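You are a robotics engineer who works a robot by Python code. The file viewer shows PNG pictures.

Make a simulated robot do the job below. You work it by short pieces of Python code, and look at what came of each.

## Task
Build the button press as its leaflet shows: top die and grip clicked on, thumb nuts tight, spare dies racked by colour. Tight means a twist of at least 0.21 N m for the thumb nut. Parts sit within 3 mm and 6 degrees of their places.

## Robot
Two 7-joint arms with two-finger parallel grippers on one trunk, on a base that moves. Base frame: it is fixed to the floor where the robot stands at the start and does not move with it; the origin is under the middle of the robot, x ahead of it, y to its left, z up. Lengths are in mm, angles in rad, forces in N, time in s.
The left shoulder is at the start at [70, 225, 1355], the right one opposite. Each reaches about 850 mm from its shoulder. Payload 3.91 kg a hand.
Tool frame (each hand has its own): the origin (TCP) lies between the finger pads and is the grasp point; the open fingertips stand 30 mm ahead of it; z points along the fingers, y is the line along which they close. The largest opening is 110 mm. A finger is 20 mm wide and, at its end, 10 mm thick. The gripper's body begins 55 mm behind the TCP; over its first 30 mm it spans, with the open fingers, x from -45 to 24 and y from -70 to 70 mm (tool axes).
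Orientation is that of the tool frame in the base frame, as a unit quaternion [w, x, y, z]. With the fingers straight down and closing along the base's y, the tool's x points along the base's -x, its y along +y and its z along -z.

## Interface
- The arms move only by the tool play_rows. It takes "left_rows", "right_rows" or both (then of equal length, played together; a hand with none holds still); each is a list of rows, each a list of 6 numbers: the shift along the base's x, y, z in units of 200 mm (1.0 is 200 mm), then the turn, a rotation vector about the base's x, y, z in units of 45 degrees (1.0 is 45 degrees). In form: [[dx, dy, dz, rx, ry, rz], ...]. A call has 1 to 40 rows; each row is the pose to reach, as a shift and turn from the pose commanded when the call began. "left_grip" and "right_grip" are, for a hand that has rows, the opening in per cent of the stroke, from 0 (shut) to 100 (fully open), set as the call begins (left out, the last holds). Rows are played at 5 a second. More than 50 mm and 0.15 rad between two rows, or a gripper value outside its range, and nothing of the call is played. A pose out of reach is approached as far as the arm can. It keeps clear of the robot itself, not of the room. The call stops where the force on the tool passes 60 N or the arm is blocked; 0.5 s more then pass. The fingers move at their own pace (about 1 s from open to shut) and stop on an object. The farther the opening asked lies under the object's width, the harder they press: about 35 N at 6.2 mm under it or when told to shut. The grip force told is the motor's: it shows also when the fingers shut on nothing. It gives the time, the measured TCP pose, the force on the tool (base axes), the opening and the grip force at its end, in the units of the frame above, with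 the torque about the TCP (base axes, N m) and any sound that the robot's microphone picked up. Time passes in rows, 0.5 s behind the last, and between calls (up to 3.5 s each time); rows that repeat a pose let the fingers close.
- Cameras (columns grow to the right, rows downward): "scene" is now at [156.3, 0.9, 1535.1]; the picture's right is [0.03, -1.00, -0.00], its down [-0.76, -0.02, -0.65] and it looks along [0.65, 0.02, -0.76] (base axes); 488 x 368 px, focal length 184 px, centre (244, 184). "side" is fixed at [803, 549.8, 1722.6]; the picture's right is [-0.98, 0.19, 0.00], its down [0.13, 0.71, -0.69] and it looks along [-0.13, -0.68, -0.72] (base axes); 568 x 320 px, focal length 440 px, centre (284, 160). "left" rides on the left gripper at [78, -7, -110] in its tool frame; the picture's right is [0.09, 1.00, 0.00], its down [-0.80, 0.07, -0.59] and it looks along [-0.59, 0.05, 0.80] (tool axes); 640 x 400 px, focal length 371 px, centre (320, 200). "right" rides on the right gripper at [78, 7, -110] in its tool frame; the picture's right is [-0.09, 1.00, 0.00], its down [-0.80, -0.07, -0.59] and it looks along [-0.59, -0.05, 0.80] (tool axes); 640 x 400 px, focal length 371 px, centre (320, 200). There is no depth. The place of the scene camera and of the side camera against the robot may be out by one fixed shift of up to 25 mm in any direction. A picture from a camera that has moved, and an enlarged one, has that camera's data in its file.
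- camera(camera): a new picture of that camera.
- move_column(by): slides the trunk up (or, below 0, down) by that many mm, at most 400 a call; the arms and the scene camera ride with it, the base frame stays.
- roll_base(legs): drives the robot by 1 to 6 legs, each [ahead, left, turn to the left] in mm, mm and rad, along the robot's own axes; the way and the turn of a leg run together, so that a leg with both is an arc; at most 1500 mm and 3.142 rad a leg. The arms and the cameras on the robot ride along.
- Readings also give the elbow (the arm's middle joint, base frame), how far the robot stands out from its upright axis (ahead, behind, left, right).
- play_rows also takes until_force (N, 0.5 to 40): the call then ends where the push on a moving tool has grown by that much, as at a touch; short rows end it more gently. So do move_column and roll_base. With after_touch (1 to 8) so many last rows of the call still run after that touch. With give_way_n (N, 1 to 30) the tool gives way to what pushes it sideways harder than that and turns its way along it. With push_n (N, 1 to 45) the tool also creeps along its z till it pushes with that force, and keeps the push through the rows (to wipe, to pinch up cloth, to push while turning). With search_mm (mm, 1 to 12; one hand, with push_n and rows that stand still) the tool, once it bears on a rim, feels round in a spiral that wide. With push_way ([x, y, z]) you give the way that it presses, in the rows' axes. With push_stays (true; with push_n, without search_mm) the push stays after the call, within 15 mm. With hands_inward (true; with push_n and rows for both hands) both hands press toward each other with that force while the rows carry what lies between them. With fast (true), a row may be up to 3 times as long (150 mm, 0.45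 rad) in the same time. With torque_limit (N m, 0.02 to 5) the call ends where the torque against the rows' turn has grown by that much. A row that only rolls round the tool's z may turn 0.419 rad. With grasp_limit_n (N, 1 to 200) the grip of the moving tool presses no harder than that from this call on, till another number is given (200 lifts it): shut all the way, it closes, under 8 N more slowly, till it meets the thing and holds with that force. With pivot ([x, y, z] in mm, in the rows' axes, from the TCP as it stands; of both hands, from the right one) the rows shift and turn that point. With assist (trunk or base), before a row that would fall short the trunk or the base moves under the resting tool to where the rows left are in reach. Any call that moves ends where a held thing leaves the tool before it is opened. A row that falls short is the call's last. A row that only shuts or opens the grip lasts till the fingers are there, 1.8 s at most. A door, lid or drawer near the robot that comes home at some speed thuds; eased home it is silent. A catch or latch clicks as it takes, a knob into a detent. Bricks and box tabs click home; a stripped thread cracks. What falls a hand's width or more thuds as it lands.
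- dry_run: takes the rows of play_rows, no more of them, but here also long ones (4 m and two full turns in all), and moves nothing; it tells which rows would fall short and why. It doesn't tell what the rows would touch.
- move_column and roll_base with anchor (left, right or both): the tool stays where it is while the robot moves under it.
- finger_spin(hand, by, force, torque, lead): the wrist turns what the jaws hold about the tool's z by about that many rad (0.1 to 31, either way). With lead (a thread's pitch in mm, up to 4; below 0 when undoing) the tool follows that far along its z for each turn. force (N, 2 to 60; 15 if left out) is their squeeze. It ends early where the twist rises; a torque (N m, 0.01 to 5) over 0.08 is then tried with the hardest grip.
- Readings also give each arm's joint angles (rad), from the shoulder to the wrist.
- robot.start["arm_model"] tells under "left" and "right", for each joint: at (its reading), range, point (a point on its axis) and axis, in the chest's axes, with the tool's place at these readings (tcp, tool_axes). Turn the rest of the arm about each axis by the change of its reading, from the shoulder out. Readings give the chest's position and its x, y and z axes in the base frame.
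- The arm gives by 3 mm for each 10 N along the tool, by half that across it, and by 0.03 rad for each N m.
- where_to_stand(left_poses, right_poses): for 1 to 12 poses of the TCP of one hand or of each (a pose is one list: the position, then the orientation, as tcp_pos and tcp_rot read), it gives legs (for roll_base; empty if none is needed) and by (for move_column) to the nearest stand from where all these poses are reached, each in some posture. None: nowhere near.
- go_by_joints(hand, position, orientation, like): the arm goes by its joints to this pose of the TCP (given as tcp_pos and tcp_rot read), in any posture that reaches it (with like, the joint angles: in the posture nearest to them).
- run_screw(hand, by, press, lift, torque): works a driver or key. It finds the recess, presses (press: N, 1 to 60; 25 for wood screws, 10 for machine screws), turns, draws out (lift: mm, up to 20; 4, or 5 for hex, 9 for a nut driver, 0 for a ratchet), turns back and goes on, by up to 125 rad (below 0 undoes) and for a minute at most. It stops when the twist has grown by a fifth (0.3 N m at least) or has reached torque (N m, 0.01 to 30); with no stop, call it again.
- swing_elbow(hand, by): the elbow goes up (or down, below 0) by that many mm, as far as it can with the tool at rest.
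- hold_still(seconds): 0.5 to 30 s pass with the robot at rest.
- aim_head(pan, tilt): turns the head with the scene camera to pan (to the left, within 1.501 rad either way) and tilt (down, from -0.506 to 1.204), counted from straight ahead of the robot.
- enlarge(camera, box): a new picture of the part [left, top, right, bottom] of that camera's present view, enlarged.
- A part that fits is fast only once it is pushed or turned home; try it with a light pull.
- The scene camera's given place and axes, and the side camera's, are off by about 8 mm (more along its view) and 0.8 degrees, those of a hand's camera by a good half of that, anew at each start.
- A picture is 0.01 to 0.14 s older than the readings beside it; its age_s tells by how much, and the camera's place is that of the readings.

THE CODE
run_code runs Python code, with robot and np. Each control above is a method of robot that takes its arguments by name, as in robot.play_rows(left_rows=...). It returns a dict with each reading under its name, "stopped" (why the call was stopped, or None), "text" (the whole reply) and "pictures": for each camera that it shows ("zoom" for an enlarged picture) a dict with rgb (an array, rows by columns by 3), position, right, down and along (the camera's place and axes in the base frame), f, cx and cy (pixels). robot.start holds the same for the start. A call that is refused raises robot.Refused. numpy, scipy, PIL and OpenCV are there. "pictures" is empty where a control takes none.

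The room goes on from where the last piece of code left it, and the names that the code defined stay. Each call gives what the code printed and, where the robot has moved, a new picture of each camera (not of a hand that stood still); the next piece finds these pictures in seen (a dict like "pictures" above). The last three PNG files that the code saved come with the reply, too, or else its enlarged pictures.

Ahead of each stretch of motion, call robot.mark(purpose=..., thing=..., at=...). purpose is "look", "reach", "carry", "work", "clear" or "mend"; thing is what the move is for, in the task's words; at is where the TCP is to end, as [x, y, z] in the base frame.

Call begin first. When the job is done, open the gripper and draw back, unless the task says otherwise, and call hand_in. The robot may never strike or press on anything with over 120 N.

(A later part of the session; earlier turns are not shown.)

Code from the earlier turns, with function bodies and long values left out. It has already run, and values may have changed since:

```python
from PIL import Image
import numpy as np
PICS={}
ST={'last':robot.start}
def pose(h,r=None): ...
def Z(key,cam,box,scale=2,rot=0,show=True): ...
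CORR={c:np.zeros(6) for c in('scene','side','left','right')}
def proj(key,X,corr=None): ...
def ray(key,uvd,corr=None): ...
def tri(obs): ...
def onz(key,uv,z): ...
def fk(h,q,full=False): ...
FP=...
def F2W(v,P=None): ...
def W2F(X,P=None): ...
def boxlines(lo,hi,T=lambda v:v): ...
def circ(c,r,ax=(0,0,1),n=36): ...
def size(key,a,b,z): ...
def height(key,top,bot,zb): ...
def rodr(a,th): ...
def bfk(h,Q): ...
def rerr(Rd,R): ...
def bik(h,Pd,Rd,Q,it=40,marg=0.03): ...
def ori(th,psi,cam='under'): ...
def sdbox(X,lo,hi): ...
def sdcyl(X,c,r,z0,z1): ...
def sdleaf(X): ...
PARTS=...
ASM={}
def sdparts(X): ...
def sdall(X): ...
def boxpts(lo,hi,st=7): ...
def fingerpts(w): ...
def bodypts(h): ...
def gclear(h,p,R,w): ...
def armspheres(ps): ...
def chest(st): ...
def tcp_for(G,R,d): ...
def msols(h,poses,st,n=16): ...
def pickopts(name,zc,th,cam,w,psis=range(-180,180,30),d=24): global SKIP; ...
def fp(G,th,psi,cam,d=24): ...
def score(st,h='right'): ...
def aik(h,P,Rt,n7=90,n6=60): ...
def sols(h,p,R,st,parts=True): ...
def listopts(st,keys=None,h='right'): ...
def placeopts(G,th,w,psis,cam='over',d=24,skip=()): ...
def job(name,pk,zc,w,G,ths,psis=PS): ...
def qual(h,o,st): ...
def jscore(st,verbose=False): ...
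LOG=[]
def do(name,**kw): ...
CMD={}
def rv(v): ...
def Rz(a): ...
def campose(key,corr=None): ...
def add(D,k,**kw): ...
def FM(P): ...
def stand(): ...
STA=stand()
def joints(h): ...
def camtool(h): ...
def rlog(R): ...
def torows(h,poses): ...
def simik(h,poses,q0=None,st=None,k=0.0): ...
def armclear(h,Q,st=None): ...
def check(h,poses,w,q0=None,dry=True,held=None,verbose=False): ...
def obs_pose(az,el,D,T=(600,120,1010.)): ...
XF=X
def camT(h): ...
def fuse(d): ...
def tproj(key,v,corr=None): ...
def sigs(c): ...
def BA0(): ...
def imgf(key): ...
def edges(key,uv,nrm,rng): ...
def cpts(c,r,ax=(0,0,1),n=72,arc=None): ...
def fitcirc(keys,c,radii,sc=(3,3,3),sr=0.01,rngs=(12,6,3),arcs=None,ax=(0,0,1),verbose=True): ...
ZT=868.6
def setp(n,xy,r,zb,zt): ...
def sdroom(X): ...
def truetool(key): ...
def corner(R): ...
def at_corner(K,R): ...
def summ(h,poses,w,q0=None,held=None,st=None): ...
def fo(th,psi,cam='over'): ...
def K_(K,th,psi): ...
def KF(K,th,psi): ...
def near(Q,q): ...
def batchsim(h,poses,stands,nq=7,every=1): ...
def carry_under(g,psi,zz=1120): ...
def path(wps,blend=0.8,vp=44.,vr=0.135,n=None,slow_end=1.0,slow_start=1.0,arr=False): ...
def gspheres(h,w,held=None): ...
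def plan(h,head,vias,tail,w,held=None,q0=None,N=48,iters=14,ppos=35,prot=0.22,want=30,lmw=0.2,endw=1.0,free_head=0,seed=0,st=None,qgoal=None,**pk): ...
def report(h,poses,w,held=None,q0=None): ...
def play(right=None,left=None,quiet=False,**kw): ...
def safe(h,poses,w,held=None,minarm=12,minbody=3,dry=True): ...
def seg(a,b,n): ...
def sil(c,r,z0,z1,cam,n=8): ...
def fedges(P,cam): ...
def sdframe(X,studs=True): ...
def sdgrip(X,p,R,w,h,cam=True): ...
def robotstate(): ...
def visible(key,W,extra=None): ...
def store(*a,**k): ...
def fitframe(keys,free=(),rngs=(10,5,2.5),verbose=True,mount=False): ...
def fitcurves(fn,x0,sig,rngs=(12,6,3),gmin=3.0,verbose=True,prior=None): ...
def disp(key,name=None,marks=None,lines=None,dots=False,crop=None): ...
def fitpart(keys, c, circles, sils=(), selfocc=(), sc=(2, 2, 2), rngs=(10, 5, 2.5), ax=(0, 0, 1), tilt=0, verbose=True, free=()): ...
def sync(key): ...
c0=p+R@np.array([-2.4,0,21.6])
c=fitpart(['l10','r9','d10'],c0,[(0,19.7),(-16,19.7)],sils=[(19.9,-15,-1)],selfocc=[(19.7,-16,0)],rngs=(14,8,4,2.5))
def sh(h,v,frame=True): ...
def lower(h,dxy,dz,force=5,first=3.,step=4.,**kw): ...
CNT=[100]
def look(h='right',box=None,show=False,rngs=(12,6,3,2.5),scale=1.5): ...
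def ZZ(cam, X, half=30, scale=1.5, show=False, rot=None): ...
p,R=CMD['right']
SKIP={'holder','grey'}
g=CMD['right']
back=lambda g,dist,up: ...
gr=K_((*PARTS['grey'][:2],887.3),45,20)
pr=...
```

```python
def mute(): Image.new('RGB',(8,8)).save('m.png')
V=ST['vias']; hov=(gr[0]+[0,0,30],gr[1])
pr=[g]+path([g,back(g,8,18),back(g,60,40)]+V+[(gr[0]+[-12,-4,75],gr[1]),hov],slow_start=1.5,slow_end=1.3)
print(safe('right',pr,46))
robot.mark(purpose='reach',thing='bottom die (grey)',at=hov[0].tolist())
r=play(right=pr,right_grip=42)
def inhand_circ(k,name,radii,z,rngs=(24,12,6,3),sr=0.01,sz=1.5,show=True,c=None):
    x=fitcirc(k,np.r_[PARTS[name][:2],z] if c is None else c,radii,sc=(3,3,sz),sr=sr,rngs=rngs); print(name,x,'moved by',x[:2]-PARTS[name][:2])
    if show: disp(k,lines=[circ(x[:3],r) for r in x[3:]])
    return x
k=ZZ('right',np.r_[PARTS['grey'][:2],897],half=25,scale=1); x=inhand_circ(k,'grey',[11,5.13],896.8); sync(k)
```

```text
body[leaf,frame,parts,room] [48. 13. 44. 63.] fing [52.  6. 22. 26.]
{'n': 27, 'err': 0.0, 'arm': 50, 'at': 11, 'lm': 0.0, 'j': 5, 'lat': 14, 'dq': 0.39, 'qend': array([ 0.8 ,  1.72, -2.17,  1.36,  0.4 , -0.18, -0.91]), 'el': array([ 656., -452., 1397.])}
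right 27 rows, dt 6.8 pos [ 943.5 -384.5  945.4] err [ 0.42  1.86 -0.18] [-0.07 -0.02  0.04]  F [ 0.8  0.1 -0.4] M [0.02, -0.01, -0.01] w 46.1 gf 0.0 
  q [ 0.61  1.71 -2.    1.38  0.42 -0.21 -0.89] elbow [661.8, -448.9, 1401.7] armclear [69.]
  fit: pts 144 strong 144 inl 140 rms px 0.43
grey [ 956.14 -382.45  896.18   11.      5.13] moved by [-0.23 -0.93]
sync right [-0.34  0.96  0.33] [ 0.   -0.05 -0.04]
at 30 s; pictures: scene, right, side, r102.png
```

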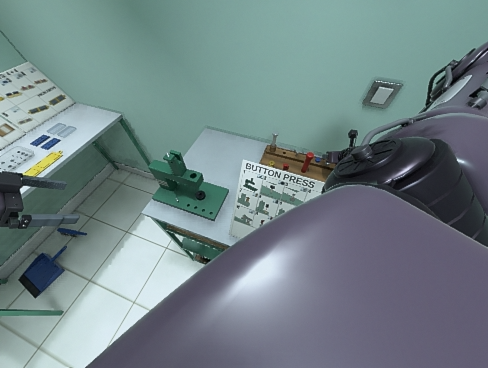

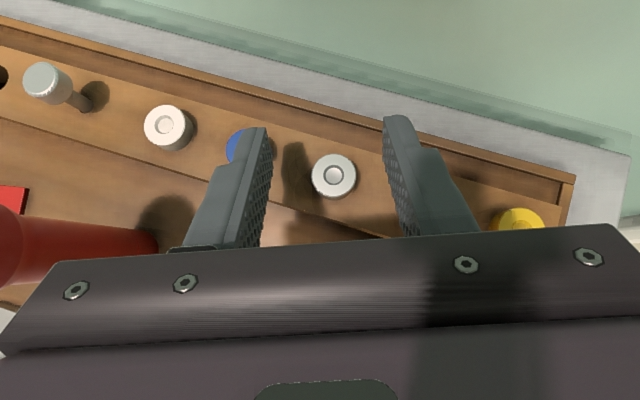

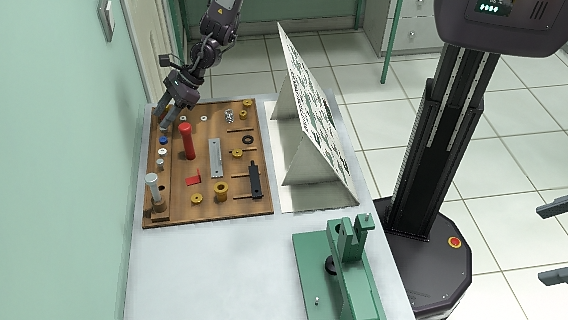

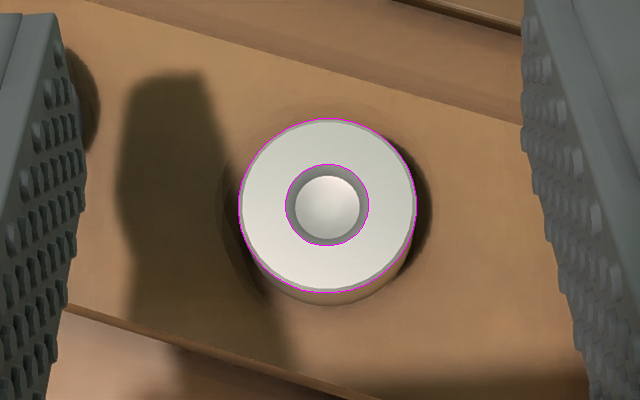

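```python
def descend(h,tgt,grip=None,vp=22,**kw):
    pr=path([CMD[h],tgt],vp=vp,slow_end=1.5); Q,e=simik(h,pr); assert e.max()<1.5 and armclear(h,Q)[0].min()>8,(e,armclear(h,Q)[0])
    if grip is not None: kw[h+'_grip']=grip
    return play(**{h:pr},**kw)
def relK(c,h='right'):
    p,R=CMD[h]; y=R[:,1]; f=np.cross(y,[0,0,1.]); f*=np.sign(f@R[:,2]) if abs(f@R[:,2])>.05 else 1; v=c-p-R@corner(R); return np.array([v@f,v@y,v[2]])
gr=at_corner(np.r_[x[:2],x[2]-9.3],CMD['right'][1]); robot.mark(purpose='reach',thing='bottom die (grey)',at=gr[0].tolist())
descend('right',gr,grip=29)
k=ZZ('right',x[:3],half=25,scale=1); sync(k); x=inhand_circ(k,'grey',[11,5.13],896.5,c=x[:3],show=False); e=relK(x[:3]); print('rel K',e); assert abs(e[1])<1.5 and abs(e[0])<2.5
g=CMD['right']; g=(g[0]+g[1][:,1]*e[1],g[1]); INT=(x[:3]-g[0])@g[1]; print(INT)
HELD=[(*(INT+np.array([0,0,-8])@g[1]),13),(*(INT+np.array([0,0,-19])@g[1]),7)]; SKIP={'grey','holder'}
def partpose(Xf,R,INT): return (F2W(Xf)-R@INT,R)
psi=15; d=np.array([np.cos(np.radians(psi)),np.sin(np.radians(psi)),0]); Rp=Rz(np.radians(psi)+FP['yaw']-np.arctan2(g[1][1,2],g[1][0,2]))@g[1]
pr=plan('right',[g,(g[0]+[0,0,30],g[1]),(g[0]+[-12,-4,75],g[1])],[K_((860,-200,1060),45,25),K_((720,20,1090),55,35),KF((-90,-55,170),55,20)],[partpose(np.r_[-55*d[:2],58],Rp,INT),partpose((0,0,29.5+19),Rp,INT)],22,HELD,iters=18,prot=0.3,lmw=0.1,slow_end=1.5,slow_start=1.7)
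print(safe('right',[g]+pr,22,HELD,dry=False))
robot.mark(purpose='carry',thing='bottom die (grey)',at=pr[-1][0].tolist())
ST['held']=HELD; r=play(right=[g,g]+pr,right_grip=0)
k=look(); kl=look('left'); p,R=CMD['right']; c0=p+R@INT; print('from grasp',W2F(c0))
ks=[ZZ('left',c0,25,1),ZZ('side',c0,25,1),k]; SKIP={'grey'}
c=fitpart(ks,c0,[(0,10.9),(-13,10.9)],sils=[(11,-12,-1)],selfocc=[(10.9,-13,0)],rngs=(10,5,2.5)); print(W2F(c),'in tool',(c-p)@R)
for kk in ks: disp(kk,dots=True)
```

```text
right 4 rows, dt 1.1 pos [ 944.1 -385.6  914.4] err [ 1.28  1.68 -0.75] [-0.06  0.03  0.07]  F [ 0.8 -0.1 -0.3] M [0.03, 0.0, -0.01] w 32.1 gf 0.0 
  q [ 0.57  1.6  -2.05  1.28  0.48 -0.23 -0.81] elbow [670.4, -430.5, 1374.0] armclear [70.]
sync right [-0.01  0.38  0.3 ] [-0.1   0.03  0.  ]
  fit: pts 144 strong 144 inl 141 rms px 0.51
grey [ 956.92 -382.33  895.97   11.      5.13] moved by [ 0.55 -0.81]
rel K [0.5  0.6  8.88]
[-3.37  0.   24.08]
cost 28.7 {'n': 25, 'err': 0.0, 'arm': 57, 'at': 13, 'lm': 0.0, 'j': 5, 'lat': 15, 'dq': 0.29, 'qend': array([ 1.53,  0.17, -2.39,  1.49, -1.29, -0.57,  0.82]), 'el': array([ 560.,  -46., 1359.])}
body[leaf,frame,parts,room] [65.  9. 43. 56.] fing [82.  4.  3. 18.] held [ 86.  22. -14.   1.]
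{'n': 26, 'err': 0.0, 'arm': 57, 'at': 14, 'lm': 0.0, 'j': 5, 'lat': 16, 'dq': 0.29, 'qend': array([ 1.53,  0.17, -2.39,  1.49, -1.29, -0.57,  0.82]), 'el': array([ 560.,  -46., 1359.])}
right 27 rows, dt 7.1 pos [584.7 100.9 951.7] err [-1.93 -0.26  0.41] [0.04 0.13 0.09]  F [-0.1  0.1  0.3] M [0.01, 0.02, 0.03] w 20.1 gf 34.0 
  q [ 1.54  0.17 -2.39  1.52 -1.31 -0.58  0.85] elbow [561.6, -48.2, 1363.7] armclear [97.]
  fit: pts 77 strong 69 inl 50 rms px 0.42
   ('right', 11) [ 0.14 -0.99  0.2 ] [0.03 0.07 0.01]
sync right [-0.62 -0.83  0.12] [0.03 0.08 0.02]
  fit: pts 352 strong 330 inl 309 rms px 0.43
   ('left', 11) [-0.45 -0.01  1.08] [-0.05 -0.06 -0.04]
sync left [-0.12  0.29  0.11] [-0.   -0.02 -0.04]
from grasp [-0.83 -0.86 48.64]
  fit: pts 68 strong 64 inl 49 rms px 0.52
[-1.14 -0.99 50.67] in tool [-2.17  0.05 22.41]
at 38 s; pictures: scene, right, side, l106.png, d107.png, r104.png
```

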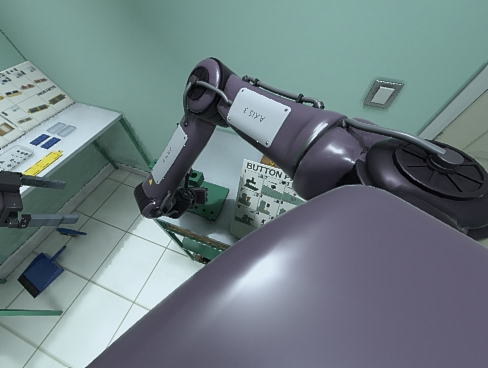

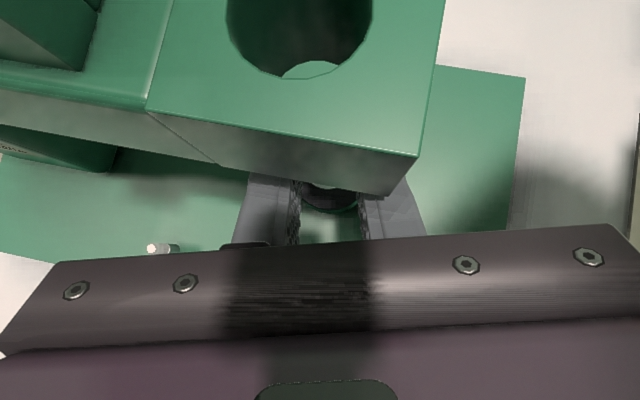

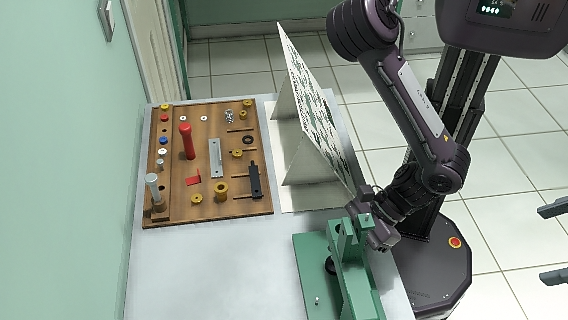

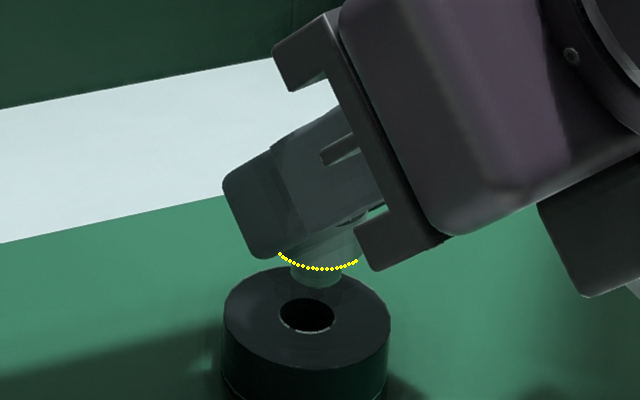

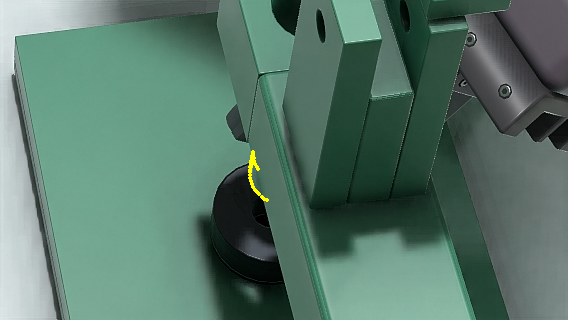

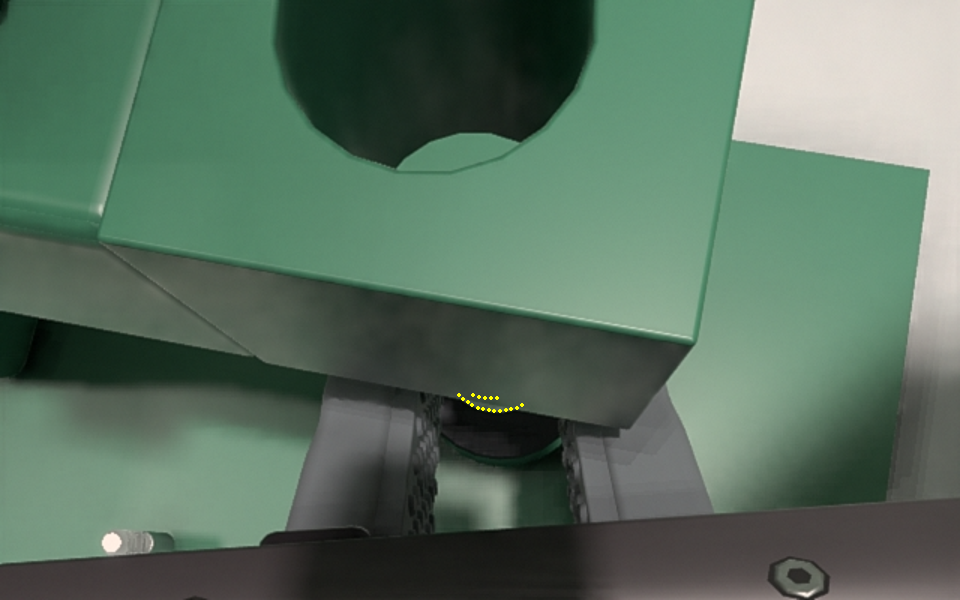

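```python
SKIP={'holder'}; hc=W2F(fitpart(ks[:2],F2W((0,0,16.4)),[(0,19.7),(0,6.6)],sils=[(19.9,-14,-1)],selfocc=[(19.7,-16,-0.3)],sc=(1,1,0.5),rngs=(6,3,2))); print('holder',hc)
cf=(W2F(c)+W2F(c0))/2; dxy=hc[:2]-cf[:2]; print(dxy); assert np.linalg.norm(dxy)<3
robot.mark(purpose='carry',thing='bottom die (grey)',at=sh('right',(*dxy,-20.5))[0].tolist())
r=lower('right',dxy,23); k=look(); p,R=CMD['right']; print('die top',W2F(p+R@INT)); kk=ZZ('left',p+R@INT,25,1,show=True)
```

```text
fit: pts 201 strong 200 inl 165 rms px 0.47
holder [ 0.71 -0.68 16.09]
[1.69 0.25]
right 6 rows, dt 1.9 pos [586.9 102.1 931.3] err [-0.61  1.59  2.85] [0.11 0.05 0.1 ] reset F [-0.5  1.4 -1. ] M [0.03, 0.02, -0.01] w 20.1 gf 34.8 
  q [ 1.47  0.18 -2.37  1.45 -1.28 -0.62  0.8 ] elbow [564.9, -51.4, 1340.9] armclear [87.]
  >> stopped in row 6 (right hand): the force on the tool changed by as much as was asked; the commanded pose now lies on the row's line, as far along as the tool got ["stopped in row 6 (right hand): the force on the tool changed by as much as was asked; the commanded pose now lies on the row's line, as far along as the tool got"]
  went [  1.04   1.82 -20.15]
  fit: pts 43 strong 42 inl 41 rms px 0.31
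   ('right', 12) [ 1.33 -0.3   1.12] [0.06 0.08 0.03]
sync right [ 0.77 -2.47 -1.42] [-0.1  -0.03 -0.08]
die top [ 1.04 -1.48 27.06]
at 40 s; pictures: scene, right, side, l109.png
```

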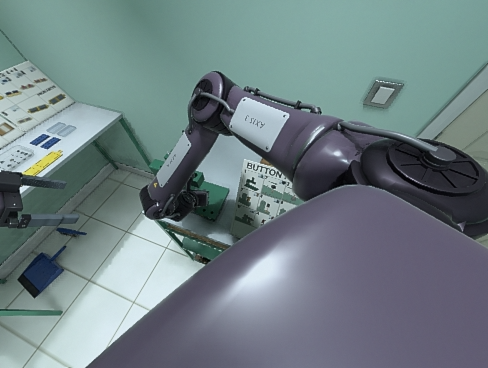

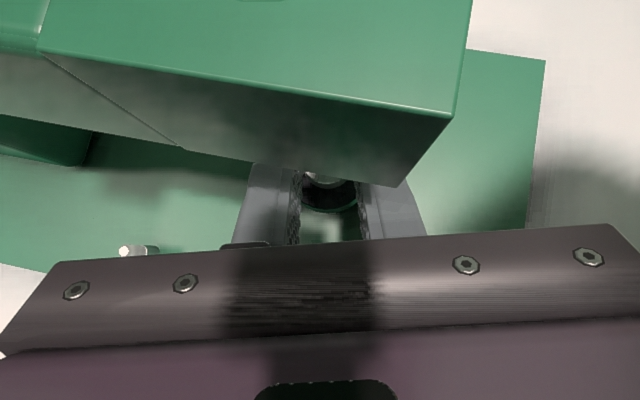

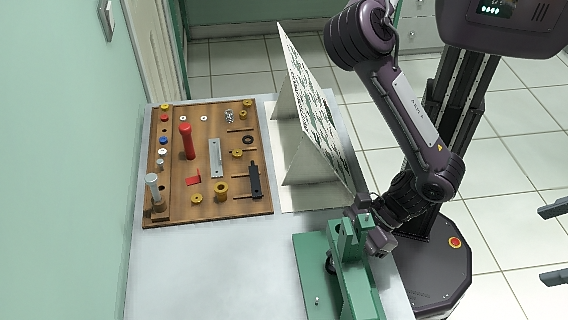

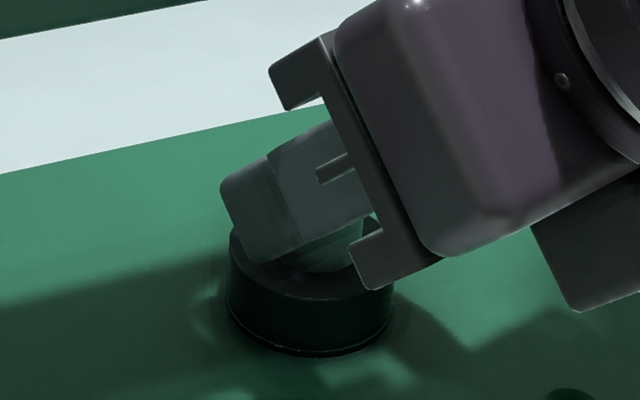

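```python
ASM['die']=(0.7,-0.7,11,16,28.5); PARTS.pop('grey'); ST['held']=[]
for k_ in('fh1','fh2','fenceC','fenceClow','wallT'): print(k_,XF[k_])
fc=(XF['fh1']+XF['fh2'])/2; fa=XF['fh2']-XF['fh1']; fyaw=np.arctan2(fa[1],fa[0]); print(fc,np.degrees(fyaw))
SKIP={'fence','fencewall'}
for th,a in((45,0),(42,-10),(38,-20),(35,-25)):
    K=np.r_[fc[:2],0]+Rz(fyaw)@np.array([a,-13,879.0]); pk=K_(K,th,np.degrees(fyaw)); b,f=gclear('right',*pk,14); Q,cl,lm,pw=sols('right',*pk,STA); i=np.argmax(np.minimum(cl,150*lm))
    print(th,a,'pick',b.round(),f.round(),Q[i],round(cl[i]),round(lm[i],2))
    for c_ in(42,10):
        pl=KF((a,62,c_),th,0); b,f=gclear('right',*pl,14); Q,cl,lm,pw=sols('right',*pl,STA); i=np.argmax(np.minimum(cl,150*lm)); print('    place',b.round(),f.round(),Q[i],round(cl[i]),round(lm[i],2))
```

```text
fh1 [ 826.33 -213.56  875.8 ]
fh2 [ 824.92 -321.53  876.05]
fenceC [ 811.29 -196.91  876.12]
fenceClow [ 811.44 -197.46  868.79]
wallT [ 811.19 -232.63  898.27]
[ 825.63 -267.54  875.92] -90.74590068933159
45 0 pick [100. 200.  26.  48.] [120. 244.  14.  10.] [1.38 0.21 2.41 1.17 0.38 0.82 2.59] 19 0.16
    place [175.  -3. 296.  99.] [208.   6. 284.  62.] [ 0.71  0.22 -1.29  1.07  1.09 -1.68 -2.12] 60 0.33
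    place [174.   3. 285.  67.] [208.  10. 280.  30.] [ 0.64  0.16 -1.19  0.97  1.   -1.55 -2.05] 71 0.46
42 -10 pick [101. 203.  25.  52.] [119. 239.  15.  10.] [1.41 0.21 2.41 1.2  0.39 0.78 2.58] 22 0.15
    place [175.  -2. 300. 104.] [209.  10. 288.  62.] [ 0.69  0.21 -1.24  1.08  1.14 -1.69 -2.18] 63 0.32
    place [174.   5. 288.  72.] [208.  10. 284.  30.] [ 0.62  0.17 -1.14  1.02  0.97 -1.56 -2.05] 69 0.44
38 -20 pick [102. 204.  23.  58.] [119. 237.  16.  10.] [1.43 0.21 2.39 1.23 0.46 0.71 2.61] 25 0.18
    place [176.  -3. 303. 110.] [209.  14. 292.  62.] [ 0.66  0.21 -1.16  1.13  1.09 -1.69 -2.18] 61 0.32
    place [174.   3. 291.  78.] [208.  10. 288.  30.] [ 0.59  0.15 -1.07  1.05  0.99 -1.56 -2.12] 72 0.45
35 -25 pick [103. 206.  25.  62.] [119. 237.  17.  10.] [ 1.35  0.95 -2.32  1.02 -1.29  0.17  1.26] 57 0.18
    place [176.  -3. 304. 114.] [209.  16. 293.  62.] [ 0.64  0.19 -1.1   1.14  1.12 -1.68 -2.25] 63 0.32
    place [174.  -1. 292.  82.] [208.  10. 290.  30.] [ 0.57  0.14 -1.    1.06  1.01 -1.55 -2.18] 67 0.45
at 40 s; pictures: none, as the robot has not moved
```

```python
def best(h,pl,cond=lambda Q:Q[:,2]<0,st=None):
    Q,cl,lm,pw=sols(h,*pl,st or STA)
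    if len(Q): m=cond(Q); Q,cl,lm=Q[m],cl[m],lm[m]
    if not len(Q): return None
    i=np.argmax(np.minimum(cl,150*lm)); return Q[i],round(cl[i]),round(lm[i],2)
for th,a in((47,-10),(45,-16),(42,-22),(40,-28)):
    K=np.r_[fc[:2],0]+Rz(fyaw)@np.array([a,-13,879.0]); pk=K_(K,th,np.degrees(fyaw)); b,f=gclear('right',*pk,14)
    print(th,a,'pick',b.round(),f.round(),best('right',pk),best('right',(pk[0]+[0,0,60],pk[1])))
    for c_ in(42,10):
        pl=KF((a,62,c_),th,0); b,f=gclear('right',*pl,14); print('    place',b.round(),f.round(),best('right',pl))
```

```text
47 -10 pick [ 98. 189.  16.  45.] [119. 233.  15.  10.] (array([ 1.24,  0.7 , -2.5 ,  0.75, -1.37,  0.37,  1.23]), 32, np.float64(0.07)) None
    place [176.  11. 303.  96.] [209.  15. 288.  62.] (array([ 0.74,  0.2 , -1.37,  1.03,  1.15, -1.72, -2.12]), 66, np.float64(0.29))
    place [174.  19. 292.  64.] [208.  10. 285.  30.] (array([ 0.66,  0.15, -1.27,  0.96,  1.01, -1.59, -2.  ]), 74, np.float64(0.42))
45 -16 pick [100. 192.  15.  48.] [119. 230.  16.  10.] (array([ 1.27,  0.73, -2.48,  0.8 , -1.35,  0.35,  1.24]), 39, np.float64(0.08)) None
    place [176.  11. 305.  99.] [209.  17. 291.  62.] (array([ 0.73,  0.2 , -1.34,  1.06,  1.13, -1.72, -2.12]), 65, np.float64(0.29))
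    place [174.  19. 294.  67.] [208.  10. 287.  30.] (array([ 0.65,  0.14, -1.23,  0.97,  1.04, -1.58, -2.05]), 76, np.float64(0.43))
42 -22 pick [101. 195.  16.  52.] [119. 230.  17.  10.] (array([ 1.3 ,  0.79, -2.45,  0.87, -1.33,  0.3 ,  1.26]), 50, np.float64(0.12)) (array([ 1.54,  0.91, -2.51,  1.09, -1.43,  0.24,  1.27]), 70, np.float64(0.04))
    place [177.   7. 307. 104.] [209.  19. 293.  62.] (array([ 0.66,  0.29, -1.18,  1.23,  0.63, -1.71, -1.71]), 45, np.float64(0.29))
    place [175.  17. 296.  72.] [208.  10. 289.  30.] (array([ 0.63,  0.15, -1.18,  1.01,  1.  , -1.58, -2.05]), 73, np.float64(0.42))
40 -28 pick [101. 194.  15.  55.] [119. 227.  19.  10.] (array([ 1.3 ,  0.83, -2.36,  0.88, -1.34,  0.24,  1.24]), 55, np.float64(0.12)) (array([ 1.57,  0.92, -2.51,  1.12, -1.4 ,  0.24,  1.29]), 71, np.float64(0.05))
    place [177.   6. 309. 107.] [209.  22. 296.  62.] (array([ 0.6 ,  0.28, -0.87,  1.28, -0.43, -1.71, -0.91]), 44, np.float64(0.3))
    place [175.  17. 298.  75.] [208.   8. 292.  30.] (array([ 0.62,  0.15, -1.14,  1.03,  1.01, -1.59, -2.08]), 74, np.float64(0.42))
at 40 s; pictures: none, as the robot has not moved
```

```python
def Ku(K,th,psi): return at_corner(K,ori(th,psi,'under'))
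def KFu(K,th,psi): return at_corner(F2W(K),fo(th,psi,'under'))
for c_ in(42,10):
    pl=KFu((-29,62,c_),35,0); b,f=gclear('right',*pl,14); print('place',b.round(),f.round(),best('right',pl))
K=np.r_[fc[:2],0]+Rz(fyaw)@np.array([-29,-13,879.0]); pk=Ku(K,35,np.degrees(fyaw)); print(gclear('right',*pk,30),best('right',pk),best('right',(pk[0]+[0,0,40],pk[1])))
g=CMD['right']; hov=(pk[0]+[0,0,32],pk[1]); SKIP={'fence','fencewall','die','holder'}
def mix(A,B,t): return rv(t*rlog(B@A.T))@A
Rm=[mix(g[1],pk[1],t) for t in(0.15,0.5,0.85)]
pr=plan('right',[g,back(g,8,18),back(g,60,40)],[(np.array([500,40,1080.]),Rm[0]),(np.array([700,40,1110.]),Rm[1]),(np.array([830,-90,1060.]),Rm[2])],[(hov[0]+[0,12,45],hov[1]),hov],30,iters=22,prot=0.3,lmw=0.1,slow_end=1.4,slow_start=1.5)
print(safe('right',[g]+pr,30,dry=False)); Q=check('right',pr,30,verbose=True)
```

```text
place [176.  13. 306. 123.] [209.  19. 295.  62.] (array([ 0.64,  0.19, -1.1 ,  1.15,  1.11, -1.69,  0.91]), 64, np.float64(0.32))
place [174.  13. 294.  91.] [208.   9. 292.  30.] (array([ 0.57,  0.13, -1.  ,  1.07,  1.  , -1.55,  0.97]), 71, np.float64(0.45))
(array([102.58, 169.73,  31.23,  70.48]), array([111.26, 229.57,  12.17,  10.4 ])) (array([ 1.35,  0.94, -2.31,  1.01, -1.28,  0.17, -1.88]), 57, np.float64(0.18)) (array([ 1.53,  1.  , -2.43,  1.15, -1.33,  0.17, -1.86]), 66, np.float64(0.13))
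cost 25.2 {'n': 24, 'err': 0.0, 'arm': 41, 'at': 12, 'lm': 0.03, 'j': 5, 'lat': 2, 'dq': 0.28, 'qend': array([ 1.5 ,  0.98, -2.43,  1.13, -1.31,  0.18, -1.85]), 'el': array([ 692., -244., 1358.])}
body[leaf,frame,parts,room] [51.  8. 56. 76.] fing [48. 14. 35. 38.]
{'n': 25, 'err': 0.0, 'arm': 41, 'at': 13, 'lm': 0.03, 'j': 5, 'lat': 3, 'dq': 0.28, 'qend': array([ 1.5 ,  0.98, -2.43,  1.13, -1.31,  0.18, -1.85]), 'el': array([ 692., -244., 1358.])}
right 24 rows; ikerr 0.0 arm 41 @ 12 body[leaf,frame,parts,room] [51. 13. 56. 88.] fing [48. 14. 35. 42.] qend [ 1.5   0.98 -2.43  1.13 -1.31  0.18 -1.85] elbow [ 692. -244. 1358.]
0 [582.  98. 942.] [ 1.49  0.18 -2.36  1.47 -1.3  -0.61  0.81] 0.0 90 [ 562.  -49. 1347.] [ 93.  13. 236.  88.] [120.  14. 221.  50.]
1 [561.  93. 956.] [ 1.5   0.16 -2.32  1.53 -1.39 -0.6   0.89] 0.0 115 [ 556.  -45. 1351.] [ 93.  35. 253. 102.] [119.  20. 231.  64.]
2 [531.  88. 976.] [ 1.54  0.17 -2.26  1.63 -1.43 -0.55  0.93] 0.0 135 [ 559.  -45. 1365.] [106.  62. 279. 127.] [122.  29. 251.  84.]
3 [519.  91. 996.] [ 1.61  0.27 -2.19  1.72 -1.37 -0.48  0.83] 0.0 126 [ 583.  -61. 1387.] [117.  56. 294. 156.] [128.  31. 266. 102.]
4 [ 511.   94. 1014.] [ 1.66  0.37 -2.13  1.78 -1.31 -0.39  0.72] 0.0 114 [ 605.  -81. 1402.] [126.  50. 306. 183.] [136.  39. 280. 119.]
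5 [ 504.   97. 1032.] [ 1.7   0.47 -2.07  1.82 -1.26 -0.28  0.61] 0.0 102 [ 624. -102. 1412.] [134.  48. 318. 209.] [145.  49. 295. 136.]
6 [ 498.  100. 1050.] [ 1.72  0.55 -2.02  1.83 -1.22 -0.15  0.51] 0.0 92 [ 639. -121. 1418.] [142.  47. 329. 232.] [154.  59. 309. 154.]
7 [ 504.   95. 1073.] [ 1.77  0.66 -1.99  1.86 -1.19 -0.04  0.37] 0.0 79 [ 656. -150. 1426.] [139.  53. 333. 256.] [153.  57. 313. 177.]
8 [ 536.   75. 1092.] [ 1.83  0.81 -2.01  1.94 -1.19 -0.03  0.17] 0.0 80 [ 675. -192. 1435.] [113.  56. 321. 273.] [127.  46. 293. 195.]
9 [ 569.   55. 1107.] [ 1.9   0.95 -2.05  2.01 -1.19 -0.05 -0.04] 0.0 84 [ 687. -236. 1439.] [ 84.  66. 312. 286.] [100.  57. 275. 209.]
10 [ 602.   35. 1122.] [ 1.97  1.1  -2.07  2.06 -1.2  -0.06 -0.28] 0.0 78 [ 694. -282. 1436.] [ 55.  90. 302. 299.] [ 75.  73. 259. 224.]
11 [ 635.   14. 1136.] [ 2.04  1.26 -2.09  2.08 -1.22 -0.06 -0.53] 0.0 68 [ 694. -328. 1426.] [ 55. 121. 299. 310.] [ 54.  94. 250. 239.]
12 [ 670.   -8. 1147.] [ 2.1   1.4  -2.1   2.06 -1.25 -0.05 -0.82] 0.0 41 [ 689. -367. 1411.] [ 64. 152. 298. 295.] [ 56. 120. 244. 249.]
13 [ 705.  -33. 1141.] [ 2.11  1.48 -2.11  1.99 -1.3  -0.04 -1.07] 0.0 74 [ 685. -387. 1400.] [ 65. 173. 281. 269.] [ 48. 142. 225. 241.]
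14 [ 735.  -58. 1121.] [ 2.09  1.48 -2.14  1.9  -1.33 -0.05 -1.27] 0.0 81 [ 684. -388. 1397.] [ 51. 190. 248. 239.] [ 58. 164. 191. 221.]
15 [ 764.  -82. 1098.] [ 2.06  1.47 -2.18  1.8  -1.34 -0.07 -1.44] 0.0 80 [ 686. -384. 1397.] [ 58. 201. 214. 211.] [ 84. 194. 160. 197.]
16 [ 793. -106. 1076.] [ 2.02  1.44 -2.23  1.7  -1.33 -0.09 -1.6 ] 0.0 79 [ 688. -376. 1398.] [ 83. 214. 180. 185.] [110. 213. 134. 174.]
17 [ 818. -132. 1052.] [ 1.97  1.39 -2.28  1.59 -1.32 -0.1  -1.73] 0.0 78 [ 691. -363. 1400.] [105. 234. 145. 161.] [135. 226. 106. 150.]
18 [ 826. -156. 1033.] [ 1.9   1.31 -2.32  1.49 -1.33 -0.07 -1.79] 0.0 77 [ 695. -340. 1402.] [114. 241. 120. 152.] [147. 237.  86. 130.]
19 [ 823. -176. 1017.] [ 1.83  1.23 -2.36  1.41 -1.36 -0.   -1.81] 0.0 76 [ 698. -315. 1402.] [116. 233. 106. 153.] [151. 245.  78. 115.]
20 [ 818. -196. 1002.] [ 1.75  1.13 -2.39  1.32 -1.39  0.07 -1.83] 0.0 74 [ 698. -287. 1396.] [118. 229.  96. 155.] [145. 252.  64. 101.]
21 [ 814. -216.  982.] [ 1.63  1.04 -2.42  1.21 -1.41  0.15 -1.86] 0.0 71 [ 696. -258. 1381.] [119. 207.  87. 144.] [137. 253.  51.  83.]
22 [ 813. -226.  955.] [ 1.54  1.   -2.43  1.16 -1.35  0.17 -1.85] 0.0 66 [ 694. -247. 1366.] [113. 191.  65. 116.] [126. 245.  43.  56.]
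23 [ 813. -229.  941.] [ 1.5   0.98 -2.43  1.13 -1.31  0.18 -1.85] 0.0 64 [ 692. -244. 1358.] [110. 185.  56. 102.] [121. 242.  35.  42.]
  dry: every row is in reach
at 40 s; pictures: scene, side
```

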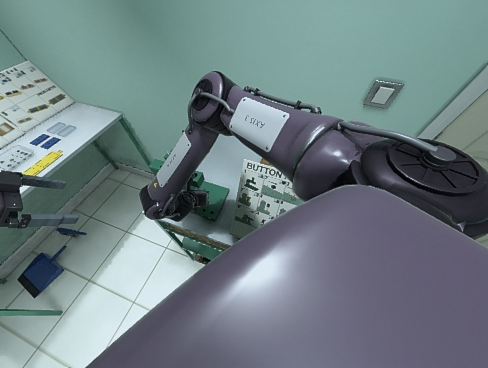

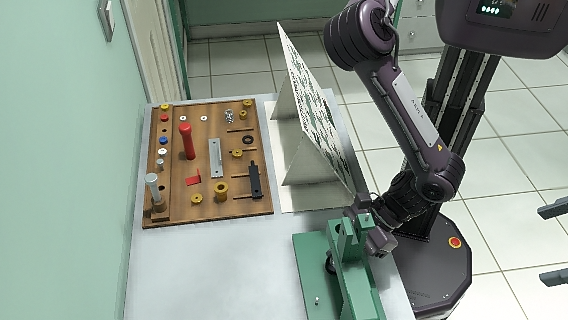

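```python
robot.mark(purpose='reach',thing='fence',at=hov[0].tolist())
r=play(right=[g]+pr,right_grip=28)
Z('r20','right',[120,30,520,260],2.2,180); sync('r20')
kl=look('left'); kk=ZZ('left',F2W((0,0,20)),25,1,show=True)
```

```text
right 25 rows, dt 6.5 pos [ 812.9 -227.8  942.6] err [-0.22  1.56  1.29] [0.46 0.29 0.06]  F [-0.5 -1.   0.2] M [-0.02, -0.01, 0.02] w 31.0 gf 0.0 
  q [ 1.49  1.02 -2.36  1.16 -1.35  0.13 -1.86] elbow [698.1, -258.6, 1358.0] armclear [63.]
sync right [-0.22  0.09  1.13] [0.33 0.26 0.06]
  fit: pts 392 strong 373 inl 354 rms px 0.46
   ('left', 13) [-0.47  0.51  0.85] [-0.11 -0.06 -0.01]
sync left [ 1.67 -1.35  0.09] [0.04 0.09 0.04]
at 46 s; pictures: scene, right, side, r20.png, l111.png
```

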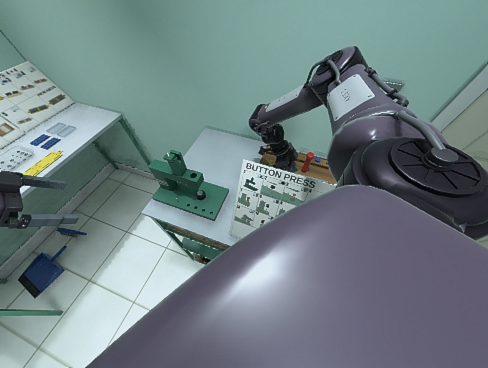

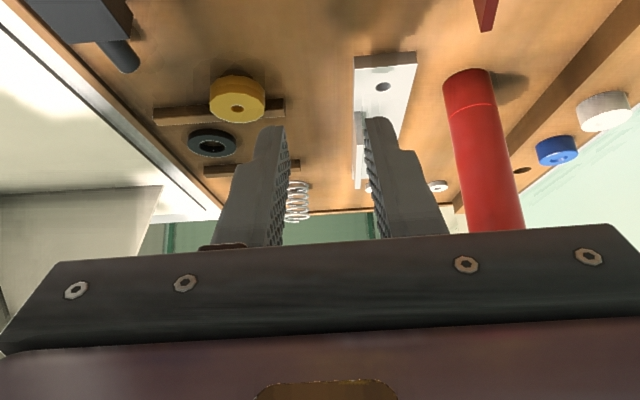

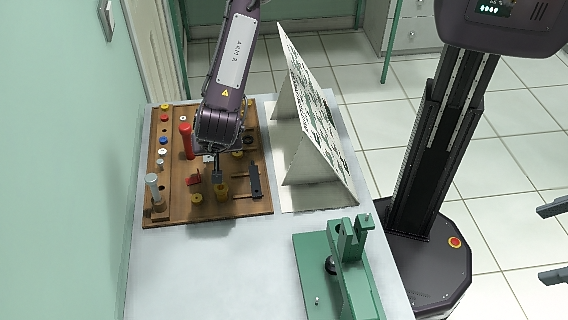

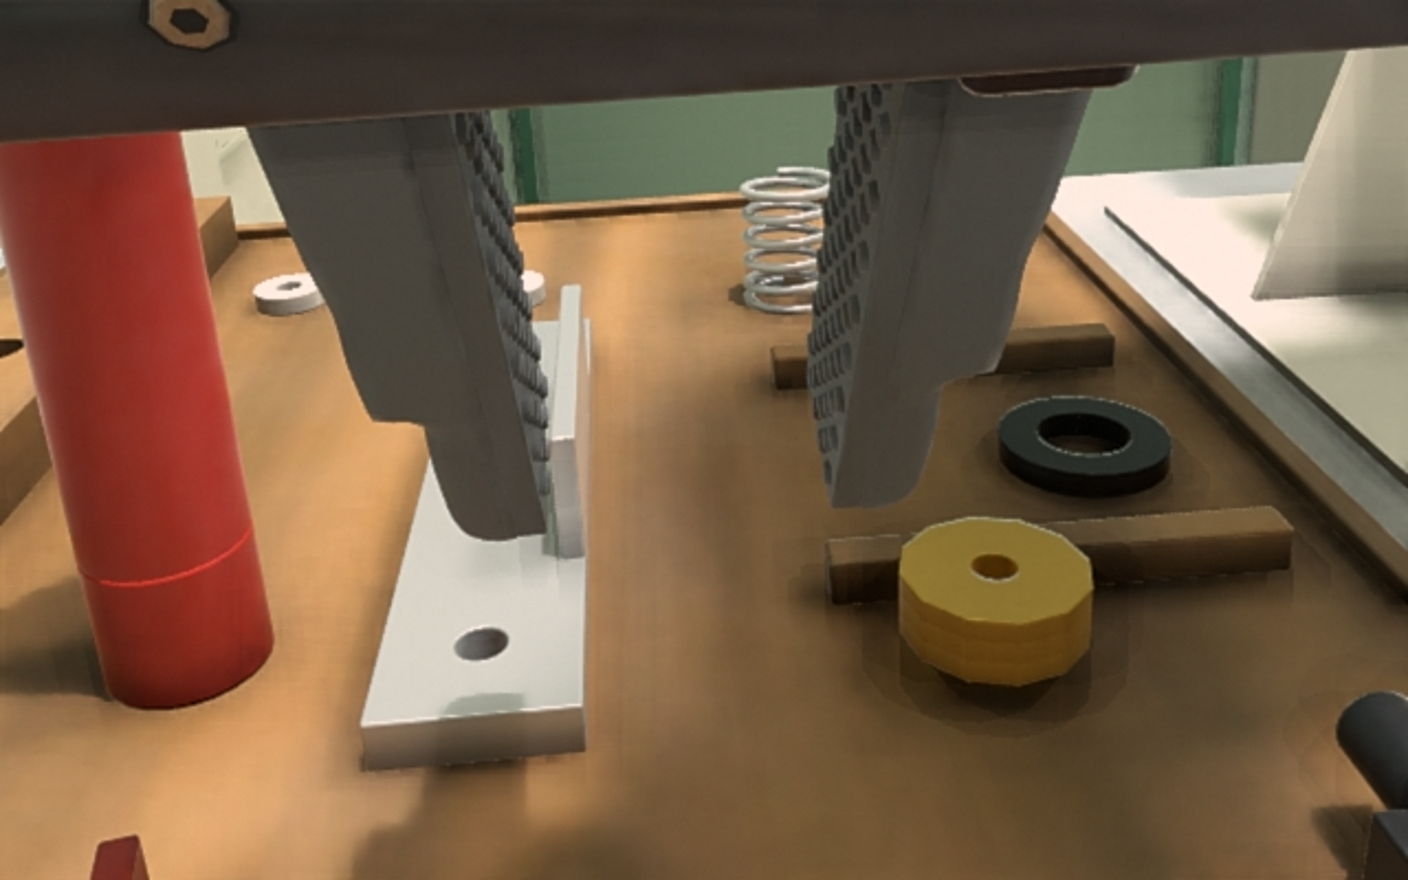

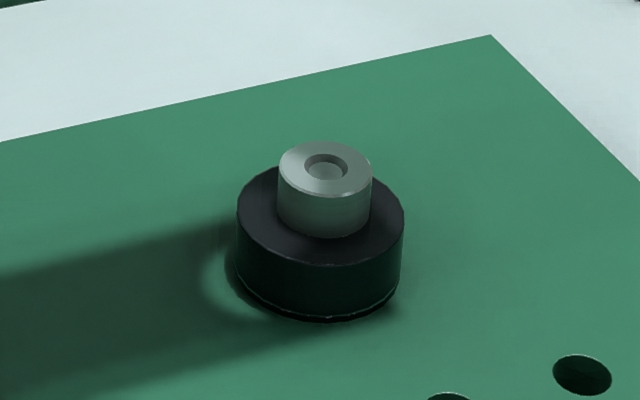

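```python
def boxedges(lo,hi,n=(14,6,4)):
    E=[]
    for a,b in boxlines(lo,hi): E.append(seg(a,b,n[int(np.argmax(abs(b-a)>1e-9))]))
    return E
def fitmodel(keys,efn,sfn,o,R,D,sp=(2,2,2),sr=(1e-5,1e-5,0.02),free=(),nuis=(),rngs=(10,5,2.5),verbose=True):
    o=np.array(o,float); VIS={}; CL={}
    for k in keys:
        CL[k]=(campose(k)[0]-o)@R; E=efn(D,CL[k]); a=np.concatenate([e[0] for e in E]); v=CL[k]-a; v/=np.linalg.norm(v,axis=1,keepdims=True)
        ok=~(sfn(D,a[:,None]+v[:,None]*np.arange(0.6,150,0.7)[None,:,None])<-0.12).any(1); rs=PICS[k].get('robot')
        if rs: PICS[k]['robot']=(rs[0],rs[1],{n:v_ for n,v_ in rs[2].items() if n not in SKIP},[])
        VIS[k]=ok&visible(k,o+a@R.T)
        if rs: PICS[k]['robot']=rs
    nf=len(free)
    def unp(x):
        d=dict(D); d.update(zip(free,x[6:6+nf])); C=dict(CORR)
        for i,s in enumerate(nuis): C[s]=x[6+nf+6*i:12+nf+6*i]
        return x[:3],R@rv(x[3:6]),d,C
    def fn(x):
        oo,RR,d,C=unp(x); out=[]
        for k in keys:
            if VIS[k].sum()<2: continue
            E=efn(d,CL[k]); out.append((k,*[proj(k,oo+np.concatenate([e[j] for e in E])[VIS[k]]@RR.T,C) for j in(0,1)]))
        return out
    x0=np.concatenate([o,np.zeros(3),[D[f] for f in free]]+[CORR.get(s,np.zeros(6)) for s in nuis]); sig=np.concatenate([sp,sr,np.ones(nf)]+[np.r_[[1.]*3,[.002]*3] for s in nuis])
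    oo,RR,d,C=unp(fitcurves(fn,x0,sig,rngs,verbose=verbose)); D.update(d); CORR.update(C)
    for k in keys: PICS[k]['vis']=oo+np.concatenate([e[0] for e in efn(D,CL[k])])[VIS[k]]@RR.T
    return oo,RR
FD=dict(L=70.3,w=15,t=7.2,wl=35,wt=4,wh=22,hr=3.6)
def fence_e(D,cam): return boxedges((-D['L'],-D['w'],-D['t']),(D['L'],D['w'],0),(26,8,3))+[e for e in boxedges((-D['wl'],-D['w'],0),(D['wl'],-D['w']+D['wt'],D['wh']),(14,2,7)) if e[0][:,2].max()>0]+[cpts((s*54,0,0),D['hr'],n=24) for s in(1,-1)]
def fence_s(D,X): return np.minimum(sdbox(X,(-D['L'],-D['w'],-D['t']),(D['L'],D['w'],0)),sdbox(X,(-D['wl'],-D['w'],-1),(D['wl'],-D['w']+D['wt'],D['wh'])))
o,Rf=fitmodel(['d1','d2','l7','r20'],fence_e,fence_s,fc,Rz(fyaw),FD,free=list(FD),nuis=[PICS['r20']['stop']],rngs=(12,8,4,2.5))
print(o,np.degrees(np.arctan2(Rf[1,0],Rf[0,0])),{k_:round(v,2) for k_,v in FD.items()},CORR[PICS['r20']['stop']]); sync('r20')
disp('r20',dots=True,crop=(250,200,800,850))
print('nut2',onz('r20',(995,567),883.4),'ring',onz('r20',(1085,432),873.6),'wash1',onz('r20',(289,286),874))
```

```text
fit: pts 522 strong 424 inl 414 rms px 0.46
[ 825.56 -268.42  875.69] -90.6018076954901 {'L': np.float64(70.12), 'w': np.float64(14.99), 't': np.float64(7.38), 'wl': np.float64(33.83), 'wt': np.float64(4.02), 'wh': np.float64(21.99), 'hr': np.float64(3.63)} [-0.56 -0.13  0.07  0.   -0.   -0.  ]
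sync right [-0.6   0.03 -0.19] [ 0.01  0.02 -0.02]
nut2 [ 766.99 -266.39  883.4 ] ring [ 732.55 -322.09  873.6 ] wash1 [ 904.74 -436.62  874.  ]
at 46 s; pictures: r20.png
```

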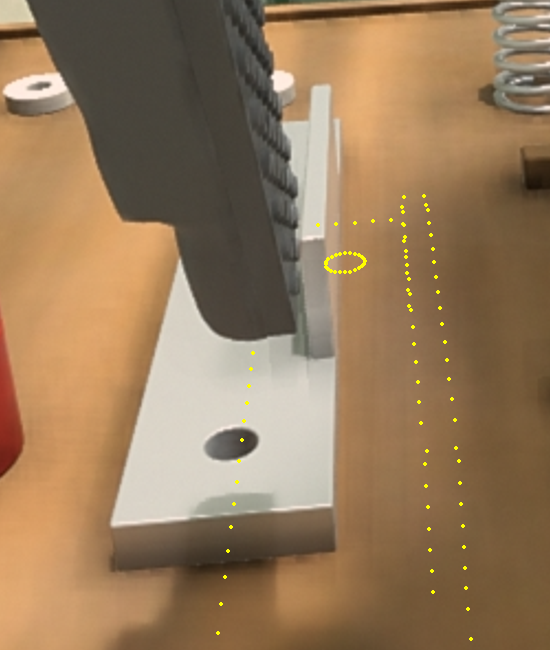

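```python
print('hole',onz('r20',(481,644),875.8),'corners',onz('r20',(363,724),875.8),onz('r20',(584,707),875.8),onz('r20',(589,320),875.8))
print('grip base',onz('r20',(188,665),ZT),'keeper',onz('r20',(135,838),898),'K',CMD['right'][0]+CMD['right'][1]@corner(CMD['right'][1]))
Z('d21','side',[165,115,275,205],2.2); Z('l21','left',[190,125,320,205],2,180)
print(LOG[-1][2]['text'])
```

```text
hole [ 842.05 -270.18  875.8 ] corners [ 856.63 -254.86  875.8 ] [ 827.06 -253.95  875.8 ] [ 825.92 -392.2   875.8 ]
grip base [ 888.43 -281.98  868.6 ] keeper [ 868.97 -212.69  898.  ] K [ 812.   -237.89  912.01]
t: 46.1
left_tcp_pos: [340.1, 277.3, 1182.5]
left_tcp_rot: [0.297, 0.248, 0.918, -0.084]
left_ft_force: [0.2, -1.0, -0.2]
left_moment: [-0.02, -0.03, -0.01]
left_gripper_width: 110.2
left_gripper_force: 0.0
left_joint angles: [2.011, 0.59, -2.222, 1.515, -0.583, 0.756, 1.143]
left_elbow: [-42.1, 178.2, 1483.5]
right_tcp_pos: [812.9, -227.8, 942.6]
right_tcp_rot: [0.207, 0.679, 0.672, -0.213]
right_ft_force: [-0.5, -1.0, 0.2]
right_moment: [-0.02, -0.01, 0.02]
right_gripper_width: 31.0
right_gripper_force: 0.0
right_joint angles: [1.494, 1.023, -2.356, 1.164, -1.346, 0.127, -1.857]
right_elbow: [698.1, -258.6, 1358.0]
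right joints allow a turn about the tool's z of: [4.887, -1.222]
trunk travel left (down, up): [-881.0, 59.0]
robot x, y, heading: [165.9, -263.1, 1.125]
stands out: [637.0, 265.0, 458.0, 612.0]
chest position: [170.8, -259.4, 1384.9]
chest axes: [[0.4353, 0.9003, -0.0043], [-0.9003, 0.4354, 0.0013], [0.0031, 0.0033, 1.0]]
head pan, tilt: [-0.798, 0.951]
at 46 s; pictures: d21.png, l21.png
```

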